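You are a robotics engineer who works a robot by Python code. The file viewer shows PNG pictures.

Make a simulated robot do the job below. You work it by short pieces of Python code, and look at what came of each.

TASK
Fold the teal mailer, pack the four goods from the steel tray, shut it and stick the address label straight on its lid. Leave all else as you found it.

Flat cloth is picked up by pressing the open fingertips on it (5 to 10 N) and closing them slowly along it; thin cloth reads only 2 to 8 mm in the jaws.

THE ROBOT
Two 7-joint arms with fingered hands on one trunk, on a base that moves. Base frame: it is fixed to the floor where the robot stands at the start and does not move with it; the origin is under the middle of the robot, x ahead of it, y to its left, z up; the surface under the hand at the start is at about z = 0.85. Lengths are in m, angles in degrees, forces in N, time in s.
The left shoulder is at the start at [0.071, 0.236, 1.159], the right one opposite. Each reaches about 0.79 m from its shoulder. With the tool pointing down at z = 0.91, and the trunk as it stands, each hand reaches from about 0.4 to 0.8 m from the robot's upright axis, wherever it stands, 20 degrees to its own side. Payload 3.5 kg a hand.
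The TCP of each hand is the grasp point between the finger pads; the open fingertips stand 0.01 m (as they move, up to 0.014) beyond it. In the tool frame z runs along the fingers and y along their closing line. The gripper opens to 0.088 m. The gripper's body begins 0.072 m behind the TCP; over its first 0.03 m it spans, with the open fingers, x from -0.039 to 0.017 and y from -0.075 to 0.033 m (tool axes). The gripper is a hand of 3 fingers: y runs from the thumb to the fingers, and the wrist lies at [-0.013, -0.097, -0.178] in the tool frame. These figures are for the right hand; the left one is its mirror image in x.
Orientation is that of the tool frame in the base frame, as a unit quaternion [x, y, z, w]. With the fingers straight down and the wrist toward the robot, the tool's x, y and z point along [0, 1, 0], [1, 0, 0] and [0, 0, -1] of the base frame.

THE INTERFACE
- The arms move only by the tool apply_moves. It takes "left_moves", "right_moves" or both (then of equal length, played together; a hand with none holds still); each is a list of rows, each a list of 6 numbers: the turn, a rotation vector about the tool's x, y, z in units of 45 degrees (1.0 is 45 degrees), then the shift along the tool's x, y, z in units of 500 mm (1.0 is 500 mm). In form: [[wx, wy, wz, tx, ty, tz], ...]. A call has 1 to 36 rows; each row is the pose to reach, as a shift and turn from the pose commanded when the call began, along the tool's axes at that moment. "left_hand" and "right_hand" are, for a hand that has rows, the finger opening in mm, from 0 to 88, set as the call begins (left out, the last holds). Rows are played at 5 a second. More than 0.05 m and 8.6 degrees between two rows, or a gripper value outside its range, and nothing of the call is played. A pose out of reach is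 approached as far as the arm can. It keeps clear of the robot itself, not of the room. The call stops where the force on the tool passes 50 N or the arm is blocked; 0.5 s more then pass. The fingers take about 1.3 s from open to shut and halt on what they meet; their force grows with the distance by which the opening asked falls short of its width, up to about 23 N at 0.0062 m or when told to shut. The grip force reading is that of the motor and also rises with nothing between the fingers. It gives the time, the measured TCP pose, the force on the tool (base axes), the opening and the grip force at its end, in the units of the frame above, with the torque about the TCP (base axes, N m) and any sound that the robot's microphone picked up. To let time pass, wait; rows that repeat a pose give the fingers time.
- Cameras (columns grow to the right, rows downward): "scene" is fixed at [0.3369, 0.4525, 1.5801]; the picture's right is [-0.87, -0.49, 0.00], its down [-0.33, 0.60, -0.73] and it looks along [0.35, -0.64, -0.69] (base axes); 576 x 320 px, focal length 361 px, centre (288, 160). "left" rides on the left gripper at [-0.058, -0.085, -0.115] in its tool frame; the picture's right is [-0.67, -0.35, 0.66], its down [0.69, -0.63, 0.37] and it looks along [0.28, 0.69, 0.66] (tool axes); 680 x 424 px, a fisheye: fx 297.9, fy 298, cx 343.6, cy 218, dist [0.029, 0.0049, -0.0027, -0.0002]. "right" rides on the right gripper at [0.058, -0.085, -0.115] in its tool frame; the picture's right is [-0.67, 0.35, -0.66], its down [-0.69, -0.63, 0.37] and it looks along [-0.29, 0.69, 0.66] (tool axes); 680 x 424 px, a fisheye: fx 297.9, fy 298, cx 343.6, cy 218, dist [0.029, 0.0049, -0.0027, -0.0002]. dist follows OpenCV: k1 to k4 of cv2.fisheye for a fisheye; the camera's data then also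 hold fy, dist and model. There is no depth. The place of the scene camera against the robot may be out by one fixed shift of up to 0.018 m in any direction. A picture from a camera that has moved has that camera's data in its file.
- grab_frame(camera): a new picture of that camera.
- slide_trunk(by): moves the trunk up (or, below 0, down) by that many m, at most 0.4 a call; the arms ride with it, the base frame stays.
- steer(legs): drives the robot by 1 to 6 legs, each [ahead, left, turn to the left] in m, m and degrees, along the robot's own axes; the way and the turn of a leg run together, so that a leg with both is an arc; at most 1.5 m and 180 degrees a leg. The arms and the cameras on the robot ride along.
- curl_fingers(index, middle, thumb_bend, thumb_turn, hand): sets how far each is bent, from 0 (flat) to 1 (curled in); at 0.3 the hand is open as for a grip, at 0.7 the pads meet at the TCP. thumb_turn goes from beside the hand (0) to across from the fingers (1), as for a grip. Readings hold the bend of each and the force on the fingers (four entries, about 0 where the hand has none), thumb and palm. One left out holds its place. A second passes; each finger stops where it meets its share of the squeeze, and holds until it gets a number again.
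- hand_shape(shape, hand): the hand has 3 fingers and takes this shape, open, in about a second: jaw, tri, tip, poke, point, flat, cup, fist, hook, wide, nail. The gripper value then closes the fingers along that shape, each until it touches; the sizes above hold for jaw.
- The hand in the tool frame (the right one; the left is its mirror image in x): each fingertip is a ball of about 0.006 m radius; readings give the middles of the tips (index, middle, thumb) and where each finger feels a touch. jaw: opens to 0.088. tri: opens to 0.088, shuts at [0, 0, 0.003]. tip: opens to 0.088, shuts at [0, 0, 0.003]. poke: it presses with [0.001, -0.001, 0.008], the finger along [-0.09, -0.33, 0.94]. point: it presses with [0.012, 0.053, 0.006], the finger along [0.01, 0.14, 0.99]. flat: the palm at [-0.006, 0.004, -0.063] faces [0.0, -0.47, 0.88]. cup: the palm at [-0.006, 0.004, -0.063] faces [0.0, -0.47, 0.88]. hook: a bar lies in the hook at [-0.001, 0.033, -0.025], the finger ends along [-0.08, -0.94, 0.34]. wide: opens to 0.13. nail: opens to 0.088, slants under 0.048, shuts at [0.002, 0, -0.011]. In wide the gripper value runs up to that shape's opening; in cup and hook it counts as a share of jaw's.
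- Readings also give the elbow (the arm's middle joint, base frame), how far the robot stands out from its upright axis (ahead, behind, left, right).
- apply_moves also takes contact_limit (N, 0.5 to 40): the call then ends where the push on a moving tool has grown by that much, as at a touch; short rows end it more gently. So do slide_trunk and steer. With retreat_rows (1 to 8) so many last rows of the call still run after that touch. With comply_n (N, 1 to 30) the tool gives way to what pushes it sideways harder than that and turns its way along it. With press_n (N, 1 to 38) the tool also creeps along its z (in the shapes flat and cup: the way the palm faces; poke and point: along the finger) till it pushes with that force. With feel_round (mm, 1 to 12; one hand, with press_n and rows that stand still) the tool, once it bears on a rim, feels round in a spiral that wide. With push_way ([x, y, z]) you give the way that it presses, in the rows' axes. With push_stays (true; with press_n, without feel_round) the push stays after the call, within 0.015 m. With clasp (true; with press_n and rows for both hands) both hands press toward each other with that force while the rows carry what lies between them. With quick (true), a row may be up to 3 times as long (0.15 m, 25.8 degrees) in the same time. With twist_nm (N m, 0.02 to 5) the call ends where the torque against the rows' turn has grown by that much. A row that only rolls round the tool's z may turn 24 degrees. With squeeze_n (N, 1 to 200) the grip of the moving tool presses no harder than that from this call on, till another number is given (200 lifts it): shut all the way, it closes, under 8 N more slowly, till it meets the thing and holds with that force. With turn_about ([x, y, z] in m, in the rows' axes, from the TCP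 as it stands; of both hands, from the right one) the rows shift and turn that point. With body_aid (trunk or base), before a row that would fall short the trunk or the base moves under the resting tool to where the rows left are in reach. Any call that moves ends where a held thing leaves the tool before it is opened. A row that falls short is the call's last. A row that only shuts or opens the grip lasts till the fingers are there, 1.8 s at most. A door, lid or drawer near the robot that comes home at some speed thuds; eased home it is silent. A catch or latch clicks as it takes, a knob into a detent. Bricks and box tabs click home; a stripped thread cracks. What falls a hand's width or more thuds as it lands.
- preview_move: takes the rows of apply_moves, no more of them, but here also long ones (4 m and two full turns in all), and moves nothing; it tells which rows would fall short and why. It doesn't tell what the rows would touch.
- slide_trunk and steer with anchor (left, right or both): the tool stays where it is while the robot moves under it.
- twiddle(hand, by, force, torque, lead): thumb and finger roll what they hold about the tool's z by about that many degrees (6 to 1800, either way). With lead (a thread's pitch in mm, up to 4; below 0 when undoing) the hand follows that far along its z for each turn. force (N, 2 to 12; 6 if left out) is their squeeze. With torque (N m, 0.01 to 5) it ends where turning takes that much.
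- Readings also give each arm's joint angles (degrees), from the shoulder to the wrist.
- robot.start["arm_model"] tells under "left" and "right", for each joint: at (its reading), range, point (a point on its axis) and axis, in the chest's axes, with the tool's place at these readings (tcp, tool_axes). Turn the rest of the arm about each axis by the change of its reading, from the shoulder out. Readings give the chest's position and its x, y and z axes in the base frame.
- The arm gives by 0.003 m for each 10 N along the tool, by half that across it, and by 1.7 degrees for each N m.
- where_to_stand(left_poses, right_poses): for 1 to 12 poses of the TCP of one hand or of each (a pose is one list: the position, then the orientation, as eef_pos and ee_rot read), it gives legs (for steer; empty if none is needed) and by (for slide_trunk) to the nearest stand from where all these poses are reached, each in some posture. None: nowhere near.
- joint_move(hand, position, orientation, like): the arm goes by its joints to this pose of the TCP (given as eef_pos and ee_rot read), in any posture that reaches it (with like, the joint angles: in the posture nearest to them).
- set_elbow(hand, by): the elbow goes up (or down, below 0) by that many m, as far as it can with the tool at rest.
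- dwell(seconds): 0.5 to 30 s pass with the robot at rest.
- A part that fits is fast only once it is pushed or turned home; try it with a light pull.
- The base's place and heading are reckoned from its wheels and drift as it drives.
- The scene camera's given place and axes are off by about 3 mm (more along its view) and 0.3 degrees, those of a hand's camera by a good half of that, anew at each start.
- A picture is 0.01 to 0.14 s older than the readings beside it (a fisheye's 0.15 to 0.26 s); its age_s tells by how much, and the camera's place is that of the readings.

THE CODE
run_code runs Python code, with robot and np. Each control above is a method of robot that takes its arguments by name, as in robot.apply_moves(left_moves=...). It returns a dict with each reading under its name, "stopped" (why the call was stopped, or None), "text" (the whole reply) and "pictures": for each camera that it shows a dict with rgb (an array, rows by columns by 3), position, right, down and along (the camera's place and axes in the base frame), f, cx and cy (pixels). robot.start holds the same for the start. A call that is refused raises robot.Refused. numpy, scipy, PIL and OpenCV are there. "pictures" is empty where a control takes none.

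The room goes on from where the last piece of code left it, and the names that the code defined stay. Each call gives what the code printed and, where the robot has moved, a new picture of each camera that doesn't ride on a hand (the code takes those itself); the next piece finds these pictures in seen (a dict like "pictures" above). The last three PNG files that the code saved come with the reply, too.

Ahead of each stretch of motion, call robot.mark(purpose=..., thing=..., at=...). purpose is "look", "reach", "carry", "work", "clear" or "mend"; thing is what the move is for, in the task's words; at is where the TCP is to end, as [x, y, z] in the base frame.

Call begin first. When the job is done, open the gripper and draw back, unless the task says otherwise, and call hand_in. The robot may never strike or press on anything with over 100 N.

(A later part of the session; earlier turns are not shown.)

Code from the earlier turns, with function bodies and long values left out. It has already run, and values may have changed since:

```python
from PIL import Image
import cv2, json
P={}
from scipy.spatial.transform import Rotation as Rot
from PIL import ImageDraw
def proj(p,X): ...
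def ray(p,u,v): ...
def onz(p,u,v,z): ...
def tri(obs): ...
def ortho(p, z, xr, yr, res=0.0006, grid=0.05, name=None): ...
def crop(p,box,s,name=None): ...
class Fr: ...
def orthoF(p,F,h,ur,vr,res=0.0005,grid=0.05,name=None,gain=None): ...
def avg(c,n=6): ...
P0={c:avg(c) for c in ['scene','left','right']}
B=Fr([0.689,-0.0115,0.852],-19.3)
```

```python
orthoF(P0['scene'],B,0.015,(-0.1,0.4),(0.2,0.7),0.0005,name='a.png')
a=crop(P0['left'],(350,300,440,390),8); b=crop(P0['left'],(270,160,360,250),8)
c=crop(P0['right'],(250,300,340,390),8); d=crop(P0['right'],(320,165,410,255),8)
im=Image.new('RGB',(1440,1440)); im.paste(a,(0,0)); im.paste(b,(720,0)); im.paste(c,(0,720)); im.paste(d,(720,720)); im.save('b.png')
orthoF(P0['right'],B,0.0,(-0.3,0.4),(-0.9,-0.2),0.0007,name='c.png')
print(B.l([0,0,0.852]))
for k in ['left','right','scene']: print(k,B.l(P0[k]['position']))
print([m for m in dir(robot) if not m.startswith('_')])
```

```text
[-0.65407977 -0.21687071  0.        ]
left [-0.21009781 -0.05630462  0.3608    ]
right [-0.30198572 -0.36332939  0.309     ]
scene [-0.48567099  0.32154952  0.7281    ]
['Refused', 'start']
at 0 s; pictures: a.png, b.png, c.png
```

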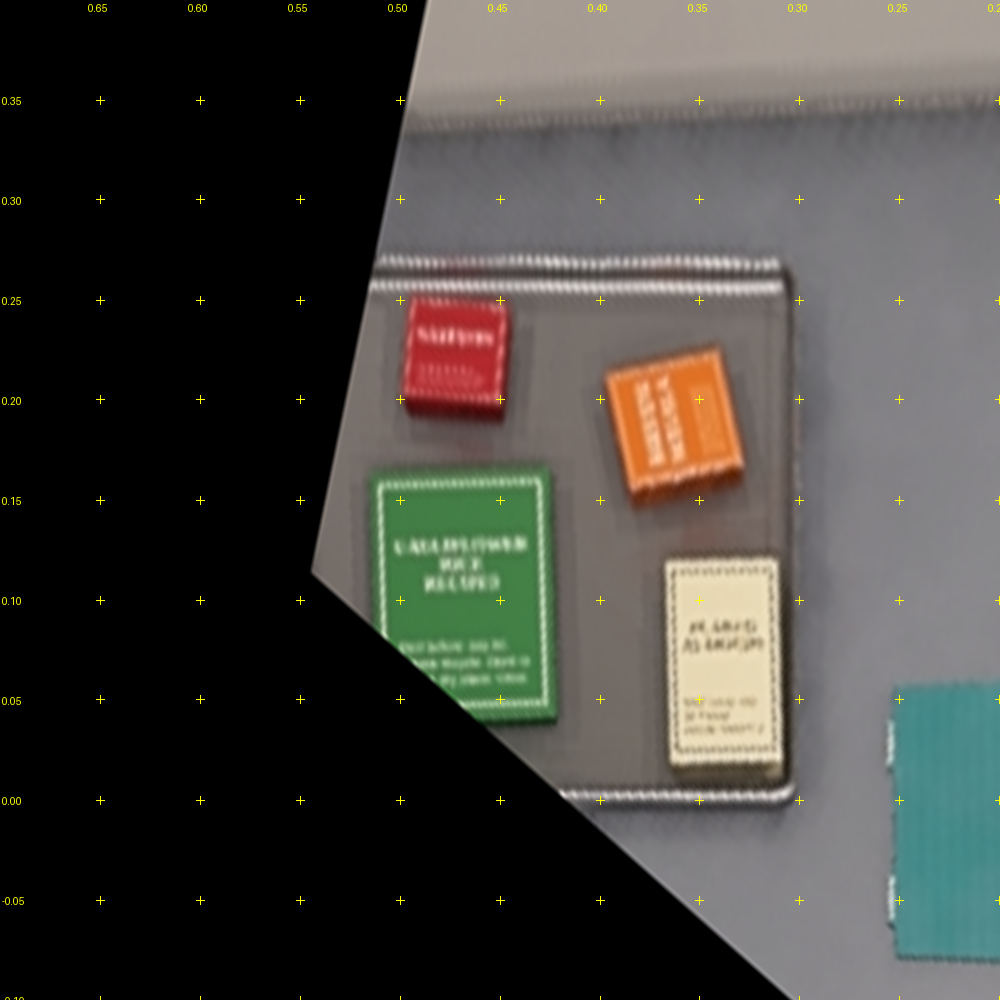

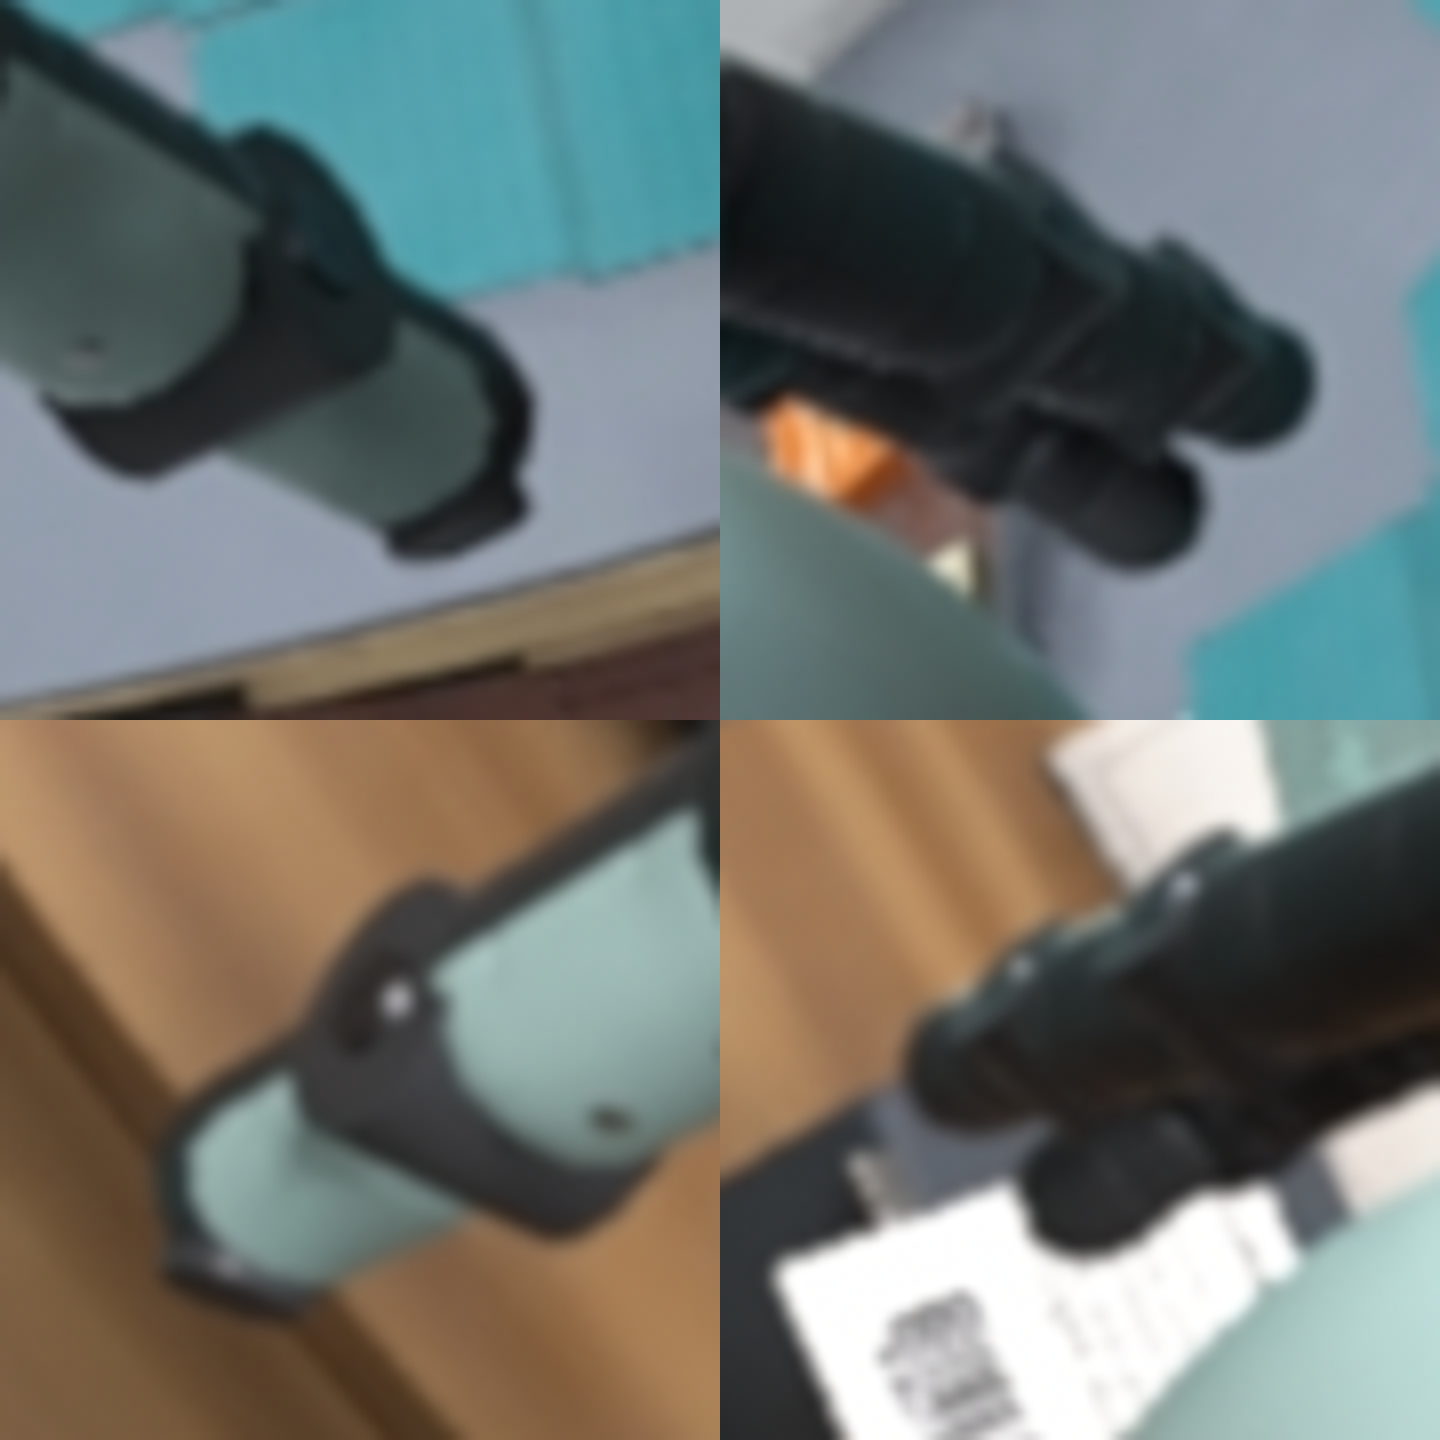

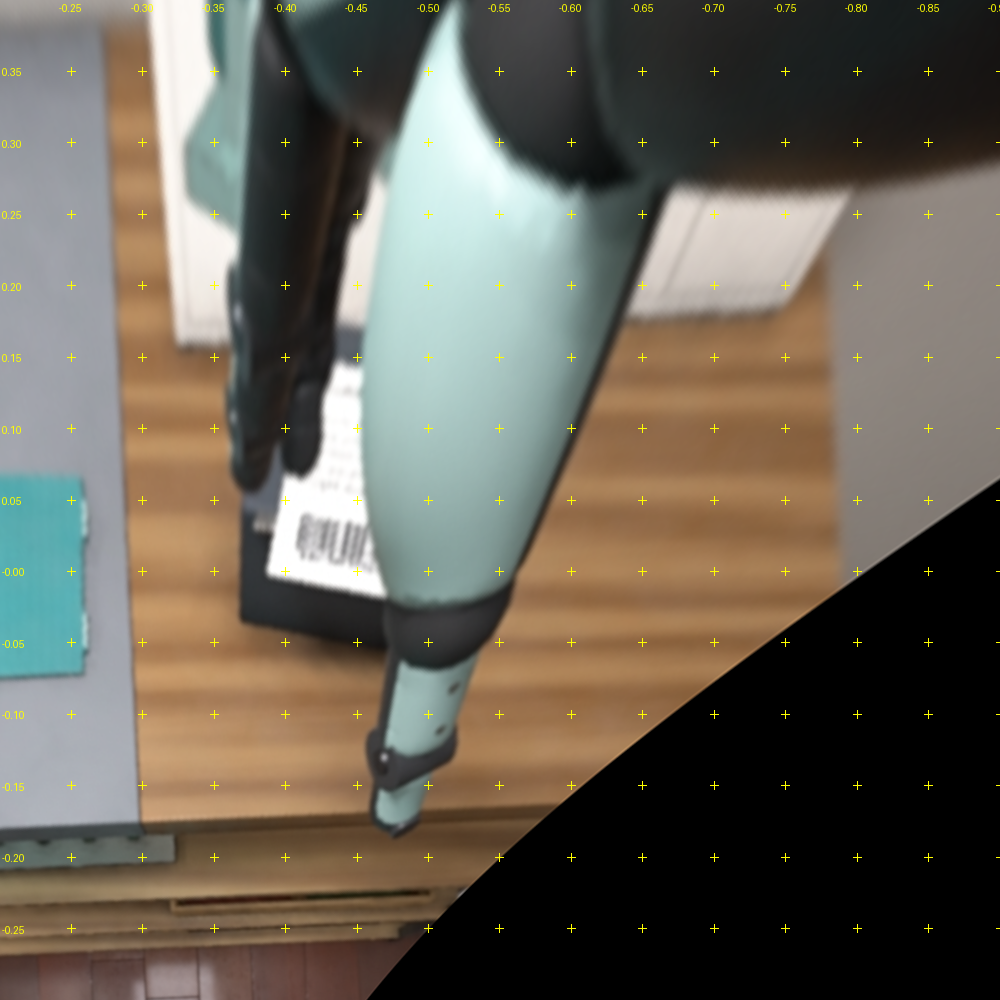

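```python
from scipy.optimize import least_squares
AM=robot.start['arm_model']
S=robot.start
def fk(h,q,st=None,pts=False):
    st=st or S; m=AM[h]
    R=np.eye(3); t=np.zeros(3); PP=[]
    for i in range(7):
        a=np.array(m['axis'][i]); a/=np.linalg.norm(a); p=np.array(m['point'][i])
        PP.append(R@p+t)
        Ri=Rot.from_rotvec(a*np.radians(q[i]-m['at'][i])).as_matrix()
        t=R@(p-Ri@p)+t; R=R@Ri
    pos=R@np.array(m['tcp'])+t; Rt=R@np.array(m['tool_axes']).T
    C=np.array(st['chest axes']).T; c=np.array(st['chest position'])
    if pts: return c+C@pos,C@Rt,np.array(PP)@C.T+c
    return c+C@pos,C@Rt
def ik(h,pos,R,q0,st=None,w=0.0003):
    m=AM[h]; lo,hi=np.array(m['range']).T
    def f(q):
        p,Rt=fk(h,q,st)
        return np.r_[(p-pos)*100,Rot.from_matrix(Rt@R.T).as_rotvec()*20,(q-q0)*w]
    s=least_squares(f,np.clip(q0,lo+2.1,hi-2.1),bounds=(lo+2,hi-2),max_nfev=60)
    return s.x,np.linalg.norm(s.fun[:3])*10,np.degrees(np.linalg.norm(s.fun[3:6])/20)
for h in ['left','right']:
    p,R,PP=fk(h,S[h+'_joint angles'],pts=True); print(p,PP.round(3))
for z in [0.1,0.2,0.3]:
    print(z,[onz(P0['left'],u,v,z).round(3) for u,v in [(585,420),(650,368)]],[onz(P0['right'],u,v,z).round(3) for u,v in [(2,260),(80,340),(48,405)]])
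R0=np.array([[0,1,0],[1,0,0],[0,0,-1]],float).T
def RB(yaw=0,pitch=0,roll=0,F=None):
    # yaw about up, then pitch about tool x (+: fingers point forward/up), roll about tool y
    F=F or B
    return F.R@Rot.from_euler('z',yaw,degrees=True).as_matrix()@R0@Rot.from_euler('x',-pitch,degrees=True).as_matrix()@Rot.from_euler('y',roll,degrees=True).as_matrix()
print(B.R.T@RB(0,30,0))
def pose(q,R): return list(map(float,B.w(q)))+list(map(float,Rot.from_matrix(R).as_quat()))
r=robot.where_to_stand(left_poses=[pose([0,0.03,0.01],RB(-30)),pose([0,0.26,0.01],RB(-90)),pose([0.22,0.16,0.01],RB(-60))],right_poses=[pose([-0.14,-0.03,0.01],RB(0)),pose([0,-0.26,0.01],RB(90)),pose([0.22,-0.16,0.01],RB(60))])
print(r['text'])
```

```text
[0.55430794 0.06615073 1.0988809 ] [[0.05  0.174 1.148]
 [0.071 0.237 1.159]
 [0.138 0.198 1.113]
 [0.31  0.103 1.031]
 [0.373 0.087 1.102]
 [0.457 0.079 1.277]
 [0.49  0.079 1.233]]
[ 0.36621984 -0.30963885  1.04780677] [[ 0.05  -0.172  1.148]
 [ 0.053 -0.239  1.148]
 [ 0.057 -0.329  1.148]
 [ 0.093 -0.539  1.157]
 [ 0.165 -0.481  1.184]
 [ 0.269 -0.322  1.225]
 [ 0.302 -0.322  1.182]]
0.1 [array([0.229, 0.104, 0.1  ]), array([ 0.225, -0.155,  0.1  ])] [array([0.199, 0.204, 0.1  ]), array([ 0.211, -0.154,  0.1  ]), array([-0.021, -0.189,  0.1  ])]
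0.2 [array([0.251, 0.095, 0.2  ]), array([ 0.247, -0.14 ,  0.2  ])] [array([0.207, 0.161, 0.2  ]), array([ 0.218, -0.164,  0.2  ]), array([ 0.008, -0.195,  0.2  ])]
0.3 [array([0.273, 0.086, 0.3  ]), array([ 0.269, -0.126,  0.3  ])] [array([0.215, 0.117, 0.3  ]), array([ 0.225, -0.173,  0.3  ]), array([ 0.037, -0.201,  0.3  ])]
[[-1.12574553e-17  8.66025404e-01  5.00000000e-01]
 [ 1.00000000e+00 -1.99645621e-18  2.05670110e-17]
 [ 0.00000000e+00  5.00000000e-01 -8.66025404e-01]]
legs: [[0.225, 0.075, 0.0], [0.0, 0.0, -15.0]]
by: -0.1
at 0 s; pictures: scene
```

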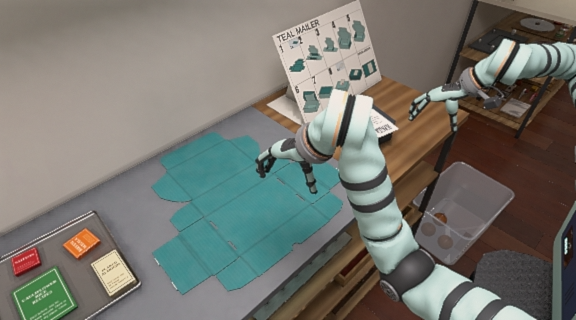

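```python
def ask(L=None,R=None):
    kw={}
    if L: kw['left_poses']=L
    if R: kw['right_poses']=R
    r=robot.where_to_stand(**kw)
    lg=r.get('legs')
    s=''
    if lg:
        s=B.l([lg[0][0],lg[0][1],0.852]).round(3)
    print(lg,r.get('by'),s)
for u in [0.1,0.15,0.2,0.25,0.3]:
    ask(R=[pose([u,-0.14,0.01],RB(0,-15))])
ask(R=[pose([0.26,-0.14,0.01],RB(0,-15)),pose([-0.12,-0.03,0.01],RB(0,20)),pose([0,-0.24,0.01],RB(90,20)),pose([0,-0.10,0.15],RB(90,0)),pose([0,-0.11,0.04],RB(90,0))],
    L=[pose([0.0,0.04,0.01],RB(-45,0)),pose([0,0.24,0.01],RB(-90,20)),pose([0,0.10,0.15],RB(-90,0)),pose([0,0.11,0.04],RB(-90,0))])
# own model: robot at u=-0.48
def stand(u,v,dz=0):
    C=B.R@np.array(S['chest axes']).T
    o=B.w([u,v,0]); o[2]=0
    return {'chest axes':C.T,'chest position':o+B.R@np.array(S['chest position'])+[0,0,dz]}
st=stand(-0.48,0)
for nm,q,R in [('far',[0.26,-0.14,0.01],RB(0,-15)),('far20',[0.26,-0.14,0.01],RB(20,-5)),('front',[-0.12,-0.03,0.01],RB(0,20)),('side',[0,-0.24,0.01],RB(90,20)),('side70',[0,-0.24,0.01],RB(70,20)),('up',[0,-0.10,0.15],RB(90,0)),('pinch',[0,-0.11,0.04],RB(90,0)),('flap',[0.2,-0.14,0.01],RB(55,20))]:
    qq,e,a=ik('right',B.w(q),R,np.array([30,60,20,100,90,-90,80.]),st)
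    p,_,PP=fk('right',qq,st,True)
    print(nm,qq.round(0),round(e,1),round(a,1),'elbow',B.l(PP[3]).round(2),'wrist',B.l(PP[5]).round(2))
```

```text
[[0.15, 0.0, 0.0]] -0.1 [-0.513 -0.167  0.   ]
[[0.15, 0.0, 0.0]] -0.2 [-0.513 -0.167  0.   ]
[[0.15, 0.0, 0.0], [0.0, 0.0, 15.0]] -0.2 [-0.513 -0.167  0.   ]
[[0.15, 0.0, 0.0], [0.0, 0.0, 30.0]] -0.2 [-0.513 -0.167  0.   ]
[[0.225, 0.0, 0.0], [0.0, 0.0, 60.0]] 0.0 [-0.442 -0.143  0.   ]
None None 
far [ 87.  14. -59.  11.  84. -63.  33.] 24.8 6.2 elbow [-0.11 -0.19  0.26] wrist [ 0.17 -0.16  0.2 ]
far20 [ 85.  16. -55.  11.  90. -54.   3.] 11.7 2.7 elbow [-0.11 -0.21  0.25] wrist [ 0.17 -0.18  0.19]
front [  22.   16.  -60.  132.   10. -123.   99.] 0.0 0.0 elbow [-0.33 -0.29  0.01] wrist [-0.27 -0.04  0.14]
side [  33.   42.   -8.   81.  134. -107.  -41.] 0.0 0.0 elbow [-0.27 -0.42  0.11] wrist [ 0.01 -0.39  0.14]
side70 [ 23.  34.   5.  96. 114. -98. -28.] 0.0 0.0 elbow [-0.32 -0.4   0.06] wrist [-0.04 -0.39  0.14]
up [  58.   36.  -21.   98.  124. -119.    7.] 0.0 0.0 elbow [-0.17 -0.36  0.17] wrist [ 0.01 -0.2   0.33]
pinch [  45.   31.  -21.   96.  110. -111.   -9.] 0.0 0.0 elbow [-0.21 -0.35  0.11] wrist [ 0.01 -0.21  0.22]
flap [ 57.  22. -10.  48.  93. -69. -39.] 0.0 0.0 elbow [-0.16 -0.3   0.14] wrist [ 0.12 -0.27  0.14]
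at 0 s; pictures: scene
```

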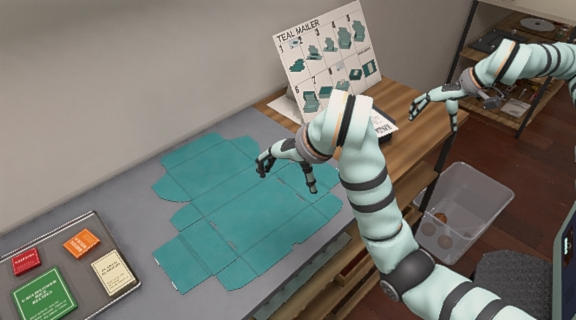

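```python
tgt=B.w([-0.468,0.02,0])[:2]; x0,y0,h0=S['robot x, y, heading']
th=B.yaw-h0
d=tgt-[x0,y0]; a=np.radians(-(h0+th/2)); Rm=np.array([[np.cos(a),-np.sin(a)],[np.sin(a),np.cos(a)]])
al=Rm@d/np.sinc(np.radians(th/2)/np.pi)
print(al,th)
robot.mark(purpose='reach',thing='teal mailer',at=[float(x) for x in B.w([0.09,0.08,0.245])])
r=robot.steer(legs=[[float(al[0]),float(al[1]),float(th)]])
print(r['text']); ST=r
P1={c:avg(c,4) for c in ['scene','left','right']}
for c,n in zip(['left','right'],'ab'):
    orthoF(P1[c],B,0,(-0.22,0.38),(-0.33,0.33),0.0006,name=n+'.png')
crop(P1['right'],(0,0,680,424),2,'c.png')
```

```text
[0.22309102 0.20202732] -18.900000000000002
time: 6.5
left_eef_pos: [0.7721, 0.0547, 1.097]
left_ee_rot: [0.799, 0.601, 0.0, -0.001]
left_force: [-0.8, -0.6, 0.4]
left_ft_torque: [0.04, 0.01, 0.01]
left_gripper_width: 0.0876
left_grip_force: 0.1
left_shape: jaw
left_bend: [0.3, 0.3, 0.3, 0.97]
left_finger forces: [0.1, 0.0, 0.0, 0.1, 0.1, 0.1]
left_fingertips: [[-0.0062, 0.0494, 0.0023], [0.0085, 0.0501, 0.0036], [-0.0002, -0.05, 0.0006]]
left_joint angles: [72.5, -15.3, 12.5, 96.5, 45.6, -160.3, 73.5]
left_elbow: [0.5436, 0.1595, 1.0343]
right_eef_pos: [0.4874, -0.2542, 1.0459]
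right_ee_rot: [0.8, 0.6, 0.0, -0.002]
right_force: [-0.1, 0.6, -0.3]
right_ft_torque: [-0.02, 0.03, 0.02]
right_gripper_width: 0.0876
right_grip_force: 0.1
right_shape: jaw
right_bend: [0.3, 0.3, 0.3, 0.97]
right_finger forces: [0.0, 0.0, 0.0, 0.0, 0.0, 0.1]
right_fingertips: [[0.0051, 0.049, 0.0017], [-0.0089, 0.0495, 0.0031], [0.0, -0.0503, 0.001]]
right_joint angles: [8.7, 90.0, 19.5, 142.5, 105.1, -97.4, 85.4]
right_elbow: [0.1603, -0.3982, 1.1546]
trunk travel left (down, up): [-0.23, 0.225]
robot x, y, heading: [0.2197, 0.1506, -16.2]
stands out: [0.621, 0.265, 0.318, 0.607]
chest position: [0.2333, 0.1434, 1.1532]
chest axes: [[0.9514, -0.2759, -0.1367], [0.2788, 0.9604, 0.0017], [0.1308, -0.0397, 0.9906]]
stops so far: 1
stopped in leg 1: the robot was blocked (the scanner: something stands in the base's way); the commanded pose is now the measured one
at 6 s; pictures: scene, a.png, b.png, c.png
```

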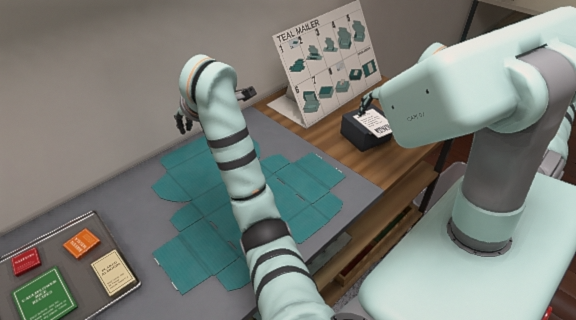

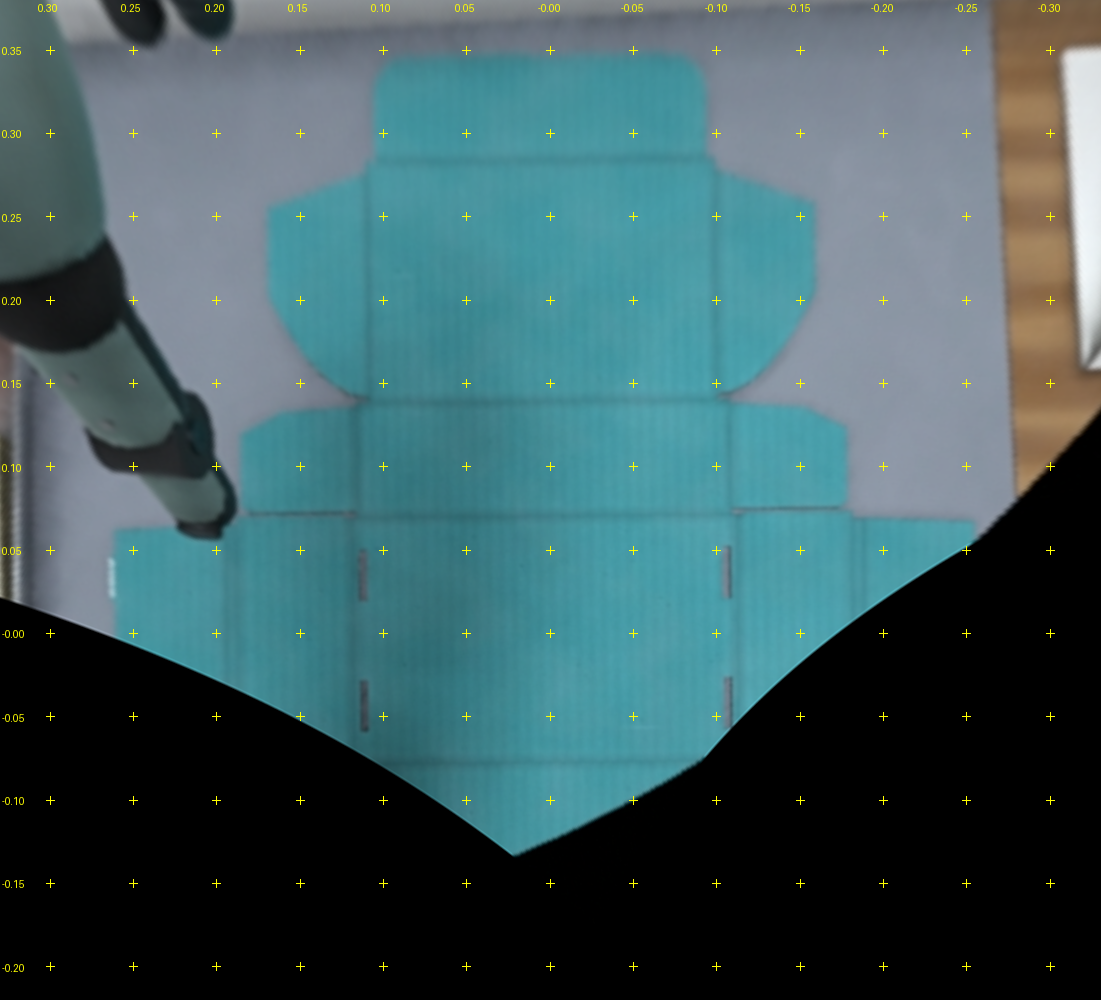

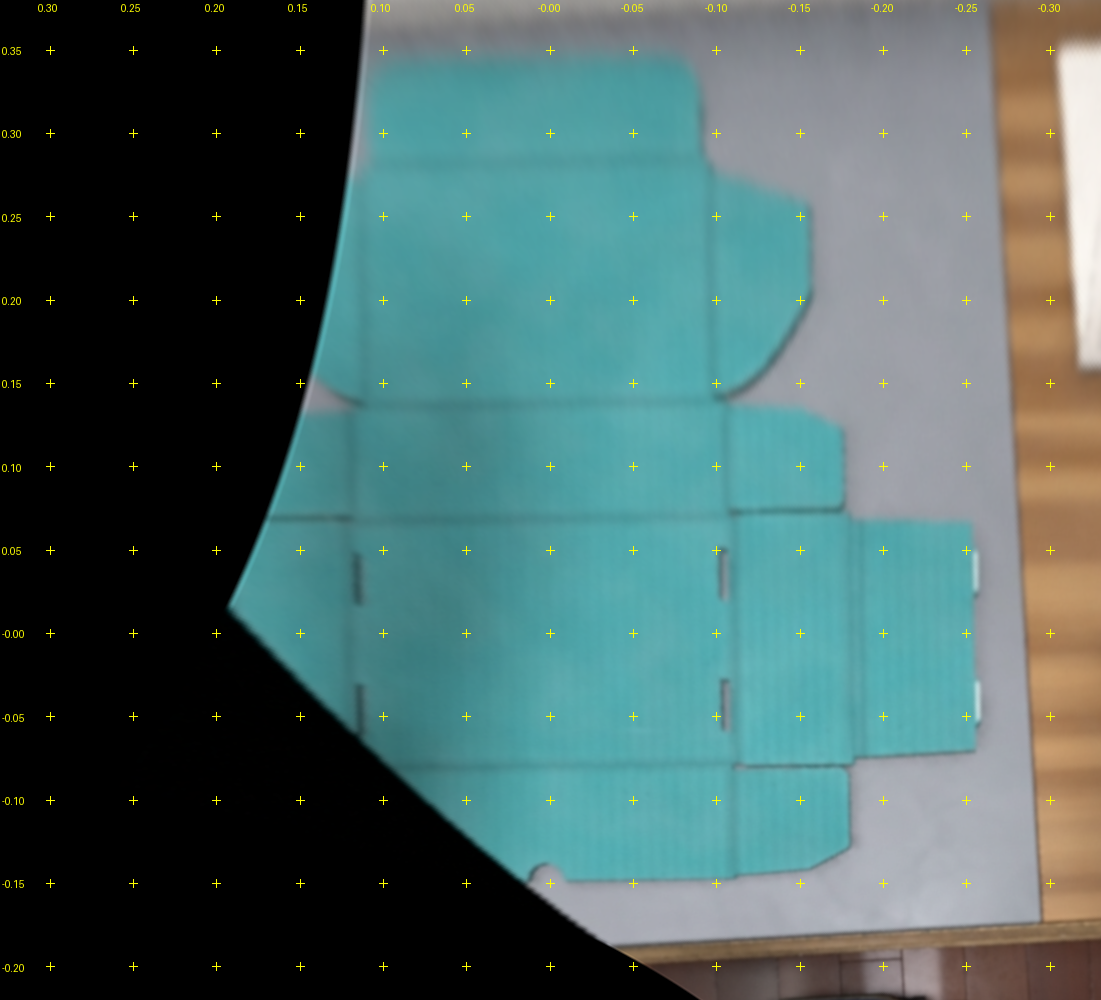

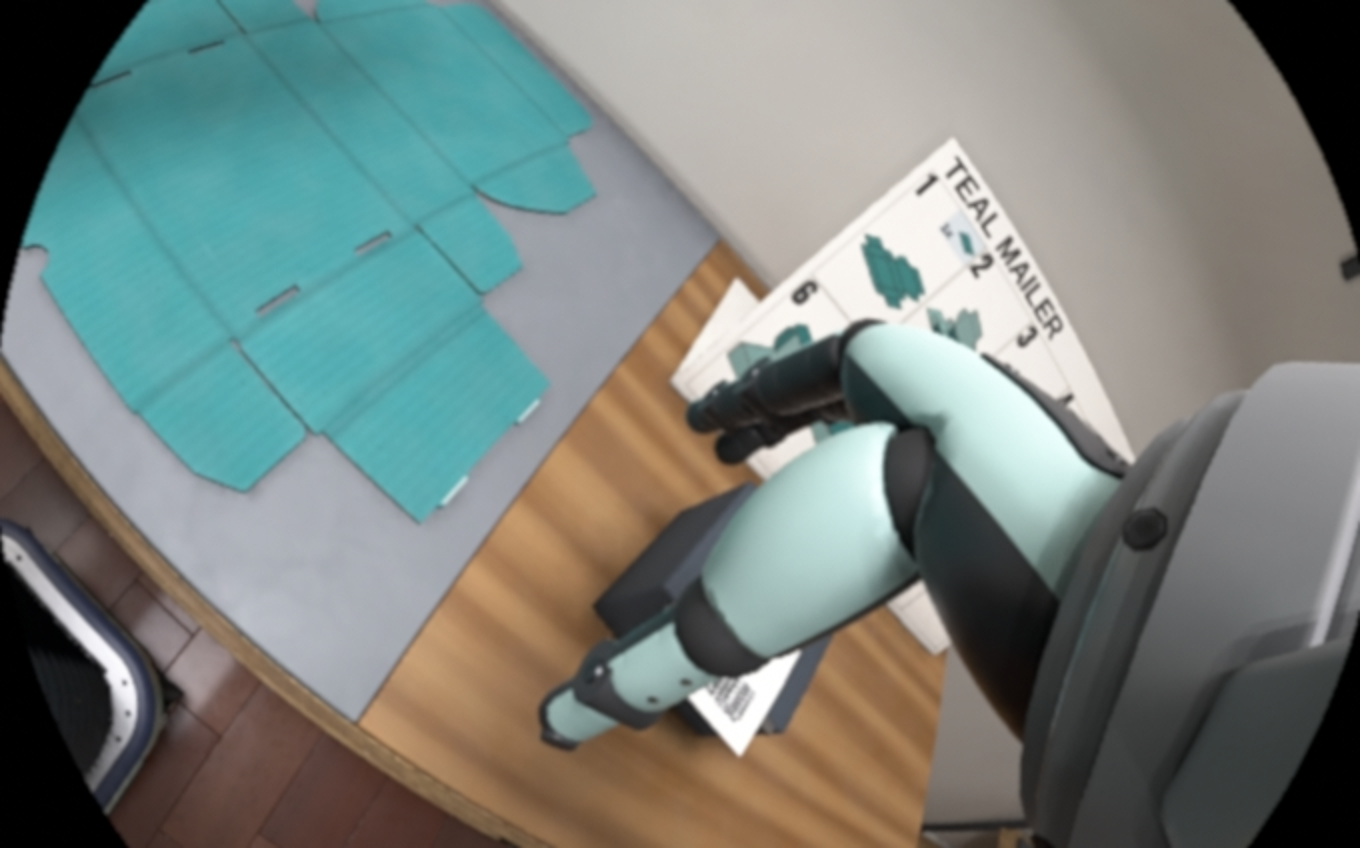

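```python
from scipy.ndimage import map_coordinates, gaussian_filter
D=dict(a=0.074,b=0.1155,H=0.069,ev=0.1125,el=0.0695,sp=0.008,hi=0.0665,L=0.144,lv=0.105,fl=0.060,tk=0.064)
def Rax(ax,deg): return Rot.from_euler(ax,deg,degrees=True).as_matrix()
def model(A={}):
    # returns dict name-> polygon (N,3) in box frame; z=0 is the top face of the floor
    g=lambda k:A.get(k,0.0); a,b,H,ev,el=D['a'],D['b'],D['H'],D['ev'],D['el']
    out={}
    def T(R,o): return lambda P:np.array([list(p)+[0]*(3-len(p)) for p in P],float)@R.T+o
    out['base']=T(np.eye(3),0)([(-a,-b),(a,-b),(a,b),(-a,b)])
    Rf=Rax('y',g('front')); of=np.array([-a,0,0])
    out['front']=T(Rf,of)([(0,-ev),(-H,-ev),(-H,-0.011),(-H+0.01,0),(-H,0.011),(-H,ev),(0,ev)])
    Rb=Rax('y',-g('back')); ob=np.array([a,0,0])
    out['back']=T(Rb,ob)([(0,-ev),(H,-ev),(H,ev),(0,ev)])
    Rl=Rb@Rax('y',-g('lid')); ol=ob+Rb@[H+0.0005,0,0]; L,lv,fl,tk=D['L'],D['lv'],D['fl'],D['tk']
    out['lid']=T(Rl,ol)([(0,-lv),(L,-lv),(L,lv),(0,lv)])
    out['tuck']=T(Rl@Rax('y',-g('tuck')),ol+Rl@[L,0,0])([(0,-0.101),(tk-0.012,-0.099),(tk,-0.087),(tk,0.087),(tk-0.012,0.099),(0,0.101)])
    for s,n in [(1,'L'),(-1,'R')]:
        out['fe'+n]=T(Rf@Rax('x',s*g('fe'+n)),of+Rf@[0,s*ev,0])([(-0.003,0),(-0.003,s*el),(-0.052,s*el),(-0.064,s*0.045),(-0.067,0)])
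        out['be'+n]=T(Rb@Rax('x',s*g('be'+n)),ob+Rb@[0,s*ev,0])([(0.003,0),(0.003,s*el),(0.052,s*el),(0.064,s*0.045),(0.067,0)])
        out['fl'+n]=T(Rl@Rax('x',s*g('fl'+n)),ol+Rl@[0,s*lv,0])([(0.002,0),(0.007,s*0.014),(0.018,s*0.028),(0.036,s*0.044),(0.062,s*fl),(0.117,s*fl),(0.136,0)])
        R1=Rax('x',s*g('s'+n)); o1=np.array([0,s*b,0])
        out['s'+n]=T(R1,o1)([(-a,0),(-a,s*H),(a,s*H),(a,0)])
        R2=R1@Rax('x',s*g('i'+n)/2); o2=o1+R1@[0,s*H,0]
        R3=R2@Rax('x',s*g('i'+n)/2); o3=o2+R2@[0,s*D['sp'],0]
        out['i'+n]=T(R3,o3)([(-0.071,0),(-0.069,s*D['hi']),(0.069,s*D['hi']),(0.071,0)])
        for k,u0 in enumerate([-0.054,0.024]):
            out[f'slot{n}{k}']=T(np.eye(3),0)([(u0,s*0.1075),(u0,s*0.1115),(u0+0.03,s*0.1115),(u0+0.03,s*0.1075)])
    return out
def overlay(p,F,A,s=2,name=None,box=None,extra=[],col=(255,255,0)):
    im=Image.fromarray(p['rgb']); box=box or (0,0,im.width,im.height)
    im=im.crop(box); im=im.resize((int(im.width*s),int(im.height*s)),Image.BICUBIC); d=ImageDraw.Draw(im)
    tr=lambda X:(proj(p,X)+0.5-np.array(box[:2]))*s
    if A is not None:
      for k,poly in model(A).items():
        pts=np.concatenate([np.linspace(poly[i],poly[(i+1)%len(poly)],8) for i in range(len(poly))])
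        d.line([tuple(x) for x in tr(F.w(pts))],fill=col,width=1)
    for X in extra:
        u,v=tr(X); d.ellipse([u-3,v-3,u+3,v+3],outline=(255,0,0))
    if name: im.save(name)
    return im
def teal(p):
    x=p['rgb'].astype(float); return gaussian_filter((x[...,1]-x[...,0])/(x.sum(-1)+10),0.6)
def fitflat(ps,F,edges,freeh=True,it=3):
    F=Fr(F.o,F.yaw); TT=[teal(p) for p in ps]
    for _ in range(it):
        rows=[];rhs=[]
        for p,t in zip(ps,TT):
            c=F.l(p['position'])
            for (p0,p1,n) in edges:
                for f in np.linspace(0,1,8):
                    q=np.r_[np.array(p0)*(1-f)+np.array(p1)*f,0]; nn=np.r_[n,0.]
                    ts=np.linspace(-0.009,0.009,73); uv=proj(p,F.w(q+ts[:,None]*nn))
                    if uv.min()<3 or uv[:,0].max()>t.shape[1]-4 or uv[:,1].max()>t.shape[0]-4: continue
                    val=map_coordinates(t,[uv[:,1],uv[:,0]],order=1); hi,lo=val[:10].mean(),val[-10:].mean()
                    if hi<0.13 or lo>0.06 or p['rgb'][int(uv[-1,1]),int(uv[-1,0])].sum()<250: continue
                    off=ts[0]+np.clip((val-lo)/(hi-lo),0,1).mean()*0.018
                    rows.append([nn[0],nn[1],(-q[1]*nn[0]+q[0]*nn[1]),((q-c)[:2]@nn[:2])/c[2]*(1 if freeh else 0),1]); rhs.append(off)
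        A=np.array(rows); b=np.array(rhs); x=np.linalg.lstsq(A,b,rcond=None)[0]
        F=Fr(F.w([x[0],x[1],x[3]]),F.yaw+np.degrees(x[2]))
    print('n',len(b),'rms',np.std(A@x-b).round(5),'grow',x[4].round(5),F.o.round(4),round(F.yaw,2)); return F
ED=[((-0.143,-0.1),(-0.143,-0.02),(-1,0)),((-0.143,0.1),(-0.143,0.02),(-1,0)),((0.3515,-0.07),(0.3515,0.07),(1,0))]
for s in (1,-1):
    ED+=[((-0.015,s*0.259),(0.015,s*0.259),(0,s)),((-0.0705,s*0.2),(-0.069,s*0.25),(-1,0)),((0.0705,s*0.2),(0.069,s*0.25),(1,0)),((-0.085,s*0.182),(-0.12,s*0.182),(0,s)),((0.085,s*0.182),(0.12,s*0.182),(0,s)),((0.21,s*0.165),(0.255,s*0.165),(0,s)),((0.3,s*0.1005),(0.335,s*0.099),(0,s))]
B0=B
for ps in ([P0['left'],P0['right']],[P1['left']],[P1['right']],[P1['left'],P1['right']],[P1['scene']]):
    Fx=fitflat(ps,B0,ED)
B=fitflat([P1['left'],P1['right']],B0,ED); Fs=Fx
overlay(P1['right'],B,{},2,'a.png'); overlay(P1['left'],B,{},2,'b.png'); crop(P1['scene'],(270,0,420,160),7,'c.png')
```

```text
n 200 rms 0.0009 grow 0.00022 [ 0.6881 -0.0098  0.8516] -19.18
n 66 rms 0.00037 grow -0.00047 [ 0.6868 -0.008   0.8516] -18.63
n 72 rms 0.00041 grow -0.00034 [ 0.6845 -0.0054  0.8533] -18.41
n 138 rms 0.00094 grow -0.0008 [ 0.6857 -0.0066  0.8532] -18.68
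n 111 rms 0.00031 grow 7e-05 [ 0.6863 -0.0188  0.8529] -18.93
n 138 rms 0.00094 grow -0.0008 [ 0.6857 -0.0066  0.8532] -18.68
at 6 s; pictures: a.png, b.png, c.png
```

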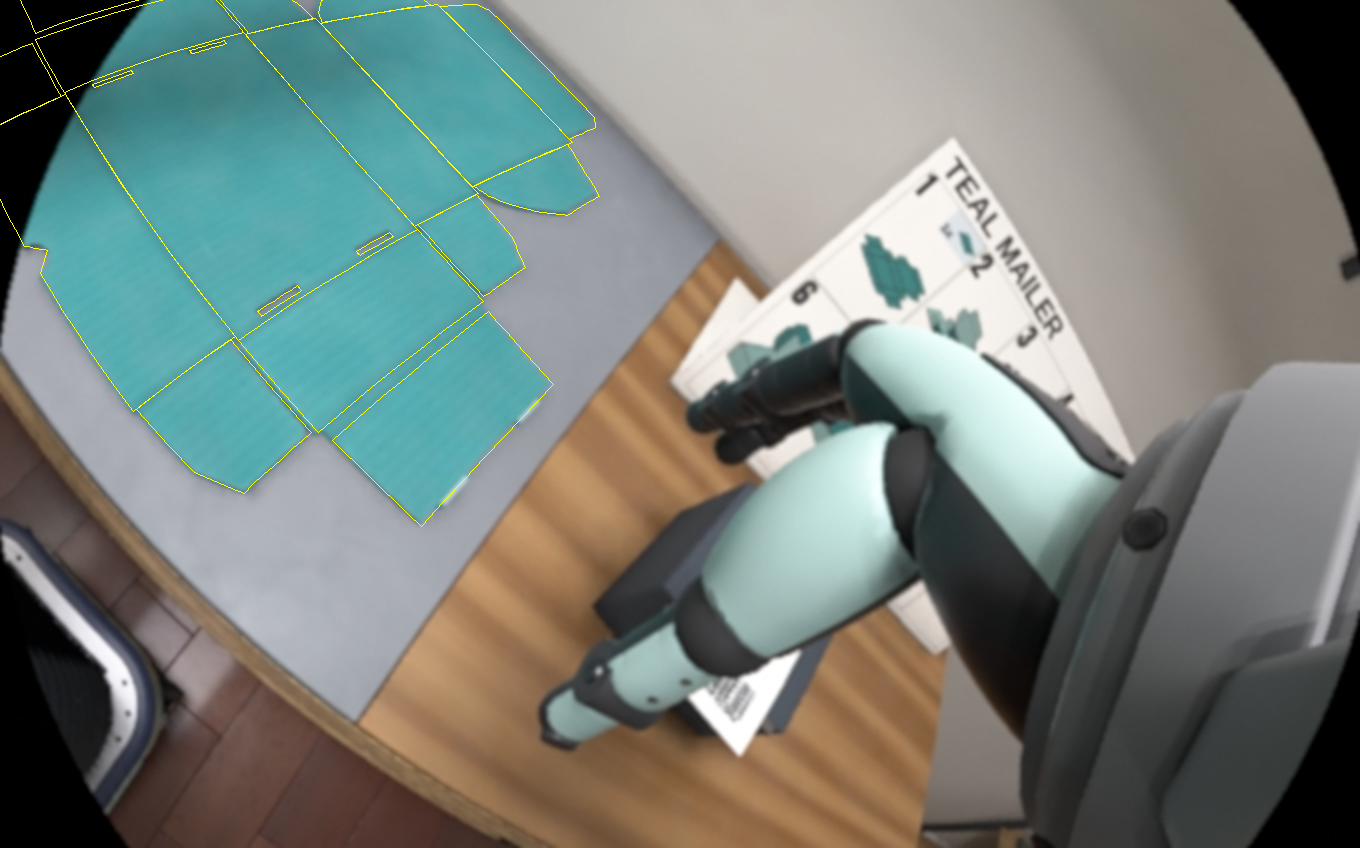

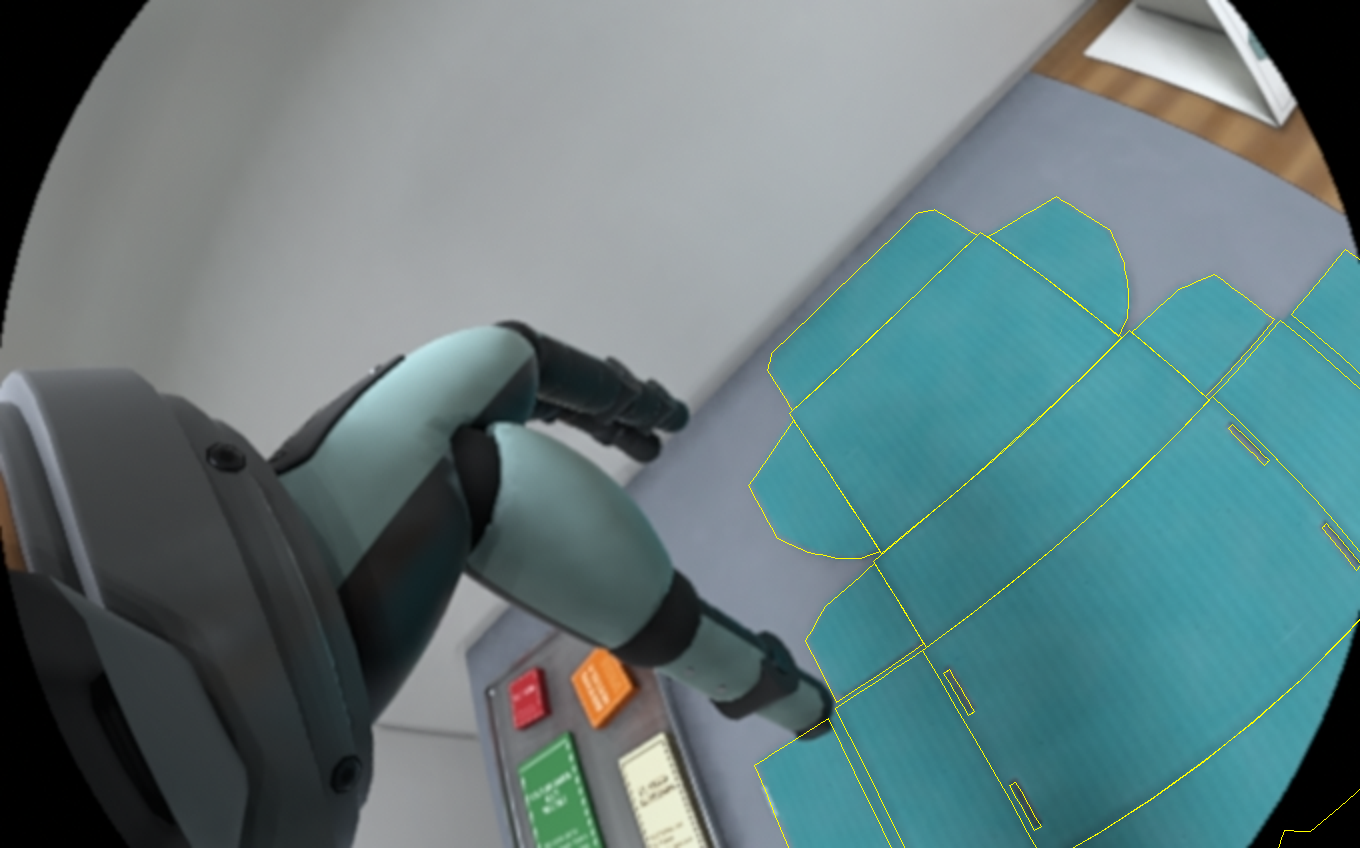

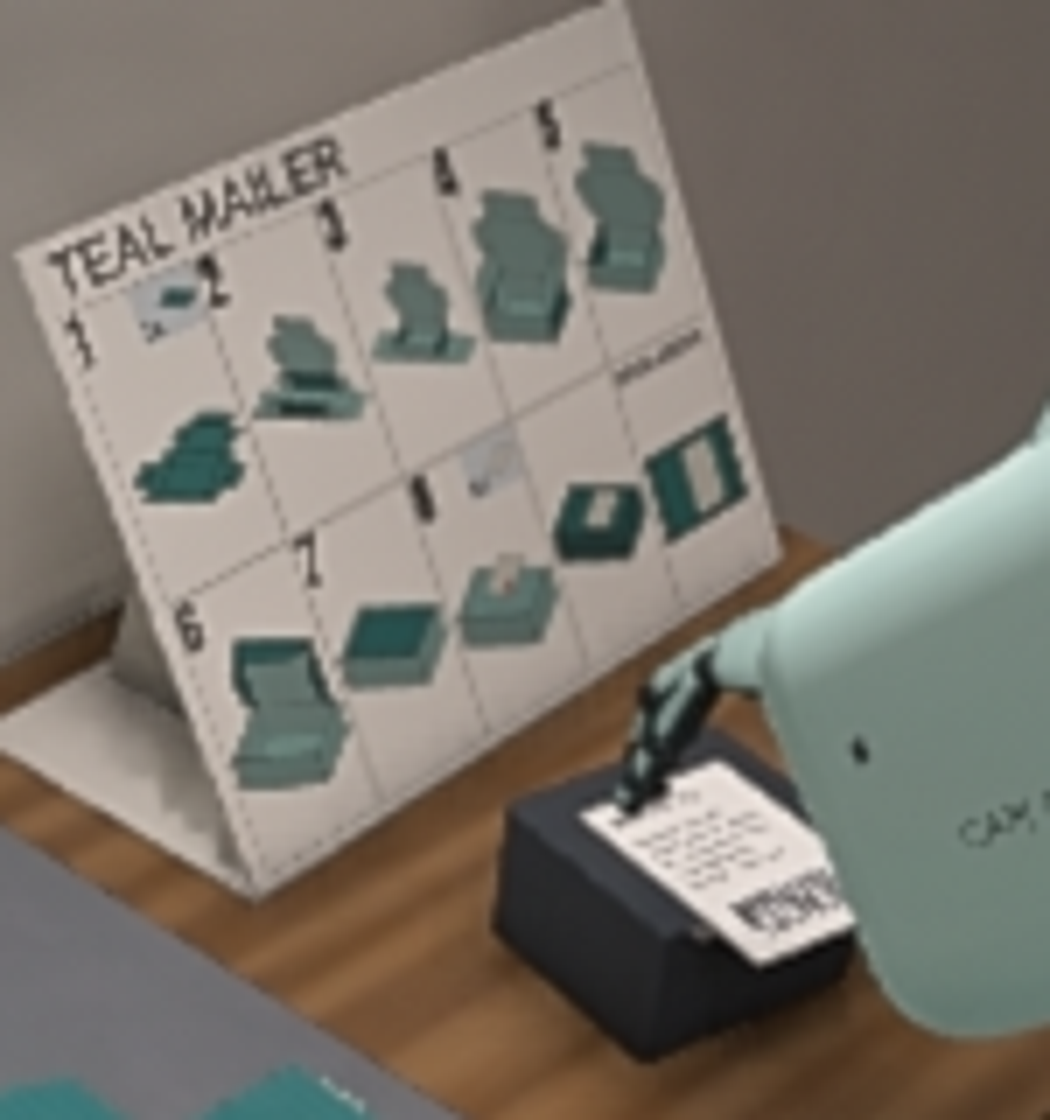

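```python
from scipy.spatial.transform import Slerp
from scipy.interpolate import PchipInterpolator, CubicSpline
_dR=B.R@Fs.R.T; _o0=Fs.o.copy(); _o1=B.o.copy()
def fixs(p):
    q=dict(p); q['position']=_o1+_dR@(p['position']-_o0)
    for k in ['right','down','along']: q[k]=_dR@p[k]
    return q
def snap(c,n=3):
    p=avg(c,n); return fixs(p) if c=='scene' else p
def meas(h,r=None):
    r=r or ST; return np.array(r[h+'_eef_pos']),Rot.from_quat(r[h+'_ee_rot']).as_matrix()
CMD={h:meas(h) for h in ['left','right']}
def torows(h,path):
    p0,R0_=CMD[h]
    return [[float(x) for x in np.r_[Rot.from_matrix(R0_.T@R).as_rotvec()/np.radians(45),R0_.T@(p-p0)/0.5]] for p,R in path]
def spline(h,wps,n=None,dp=0.035,da=7.0,ease=True,start=None):
    W=[start or CMD[h]]+list(wps)
    Pp=np.array([w[0] for w in W]); Rr=Rot.from_matrix(np.array([w[1] for w in W]))
    seg=[max(np.linalg.norm(Pp[i+1]-Pp[i])/dp,np.degrees((Rr[i].inv()*Rr[i+1]).magnitude())/da,1e-3) for i in range(len(W)-1)]
    s=np.r_[0,np.cumsum(seg)]
    fp=PchipInterpolator(s,B.l(Pp),axis=0) if len(W)>2 else (lambda t:B.l(Pp[0]+(Pp[1]-Pp[0])*t/s[-1]))
    fr=Slerp(s,Rr)
    n0=n or int(np.ceil(s[-1]*(1.15 if ease else 1)))+(1 if ease else 0)
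    while True:
        t=np.linspace(0,1,n0+1)[1:]
        if ease: t=0.65*t+0.35*(3*t**2-2*t**3)
        path=[(B.w(fp(x*s[-1])),fr(min(x*s[-1],s[-1])).as_matrix()) for x in t]
        pp=[W[0]]+path
        ok=all(np.linalg.norm(pp[i+1][0]-pp[i][0])<0.049 and np.degrees(Rot.from_matrix(pp[i][1].T@pp[i+1][1]).magnitude())<8.5 for i in range(n0))
        if ok or n: return path
        n0+=1
def both(Lw,Rw,**k):
    n=max(len(spline('left',Lw,**k)),len(spline('right',Rw,**k)))
    return spline('left',Lw,n=n,**k),spline('right',Rw,n=n,**k)
def rep(r,hs=('left','right')):
    for h in hs:
        p,R=meas(h,r)
        print(h[0].upper(),'tcp',B.l(p).round(4),'err',((B.l(p)-B.l(CMD[h][0]))*1000).round(1),'F',(np.array(r[h+'_force'])@B.R).round(1),'w',r[h+'_gripper_width'],'g',r[h+'_grip_force'],'ff',r[h+'_finger forces'],'\n   tips',B.l(p+np.array(r[h+'_fingertips'])@R.T).round(4).tolist(),'q',np.round(r[h+'_joint angles']).astype(int).tolist(),'elb',B.l(r[h+'_elbow']).round(2))
    known=('time','left_','right_','trunk','robot x','stands','chest','stops so')
    print('t',r['time'],'|',' | '.join(l for l in r['text'].split('\n') if not l.startswith(known) or 'touch' in l))
def go(L=None,R=None,lh=None,rh=None,quiet=False,**kw):
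    global ST
    a=dict(kw)
    if L is not None: a['left_moves']=torows('left',L)
    if R is not None: a['right_moves']=torows('right',R)
    if lh is not None: a['left_hand']=lh
    if rh is not None: a['right_hand']=rh
    r=robot.apply_moves(**a); ST=r
    for h,path in (('left',L),('right',R)):
        if path is None: continue
        if r['stopped'] or 'press_n' in kw or 'comply_n' in kw: CMD[h]=meas(h,r)
        else: CMD[h]=path[-1]
    if not quiet: rep(r,[h for h,x in (('left',L),('right',R)) if x is not None])
    return r
def pv(L=None,R=None):
    a={}
    if L is not None: a['left_moves']=torows('left',L)
    if R is not None: a['right_moves']=torows('right',R)
    r=robot.preview_move(**a); print('preview:',r['text'][:900]); return r
def W(q,R): return (B.w(q),R)
def mark(purpose,thing,pos): robot.mark(purpose=purpose,thing=thing,at=[round(float(x),4) for x in pos])
def simarm(h,path,every=3):
    q=np.array(ST[h+'_joint angles'],float)
    for i,(p,R) in enumerate(path):
        q,e,a=ik(h,p,R,q,ST)
        if i%every==0 or i==len(path)-1:
            PP=fk(h,q,ST,True)[2]; print(i,q.round(0),round(e,1),round(a,1),'elbow',B.l(PP[3]).round(2),'wrist',B.l(PP[5]).round(2))
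L,R=both([W([0.01,0.05,0.03],RB(-45,0))],[W([-0.14,-0.14,0.13],RB(15,10)),W([-0.135,-0.07,0.04],RB(10,15))])
print(len(L)); pv(L,R); simarm('left',L); simarm('right',R)
```

```text
11
preview: right hand would fall short: row 2, 3, 4, 5, 6, 7, 8, 9, 10, 11 (row 2: joint 1, 4 at its end (1 is at the shoulder); short by 0.009 m and 1.0 degrees; the last pose is in reach with the trunk moved by 0.05 m; with body_aid the robot looks for a place from which the rows are in reach)
left fingertips at the last pose, as now bent (base frame): [[0.728, -0.007, 0.883], [0.741, -0.002, 0.882], [0.689, 0.084, 0.883]]
right fingertips at the last pose, as now bent (base frame): [[0.583, -0.03, 0.905], [0.582, -0.044, 0.904], [0.487, -0.021, 0.88]]
0 [  69.  -14.   10.   98.   47. -158.   71.] 0.0 0.0 elbow [-0.19  0.12  0.16] wrist [-0.04  0.1   0.41]
3 [  58.  -11.    2.  103.   54. -148.   60.] 0.0 0.0 elbow [-0.21  0.15  0.12] wrist [-0.05  0.11  0.35]
6 [  47.   -5.   -5.  105.   57. -132.   43.] 0.0 0.0 elbow [-0.24  0.19  0.08] wrist [-0.05  0.12  0.28]
9 [  39.   -2.   -9.  103.   59. -119.   26.] 0.0 0.0 elbow [-0.27  0.21  0.05] wrist [-0.05  0.13  0.22]
10 [  38.   -1.  -10.  102.   60. -116.   22.] 0.0 0.0 elbow [-0.27  0.21  0.05] wrist [-0.05  0.13  0.21]
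0 [-50. 107.  67. 142.  94. -72.  85.] 0.0 0.0 elbow [-0.39 -0.52  0.4 ] wrist [-0.21 -0.3   0.37]
3 [-64. 123.  79. 142.  87. -70.  96.] 21.9 6.1 elbow [-0.32 -0.49  0.42] wrist [-0.2  -0.23  0.35]
6 [-64. 145.  71. 142.  67. -72. 121.] 29.5 7.1 elbow [-0.23 -0.41  0.43] wrist [-0.21 -0.16  0.29]
9 [-64. 145.  57. 142.  40. -57. 131.] 52.7 13.8 elbow [-0.23 -0.42  0.42] wrist [-0.21 -0.19  0.25]
10 [-64. 145.  55. 142.  35. -55. 134.] 66.4 15.6 elbow [-0.23 -0.42  0.42] wrist [-0.21 -0.2   0.24]
at 6 s; pictures: scene
```

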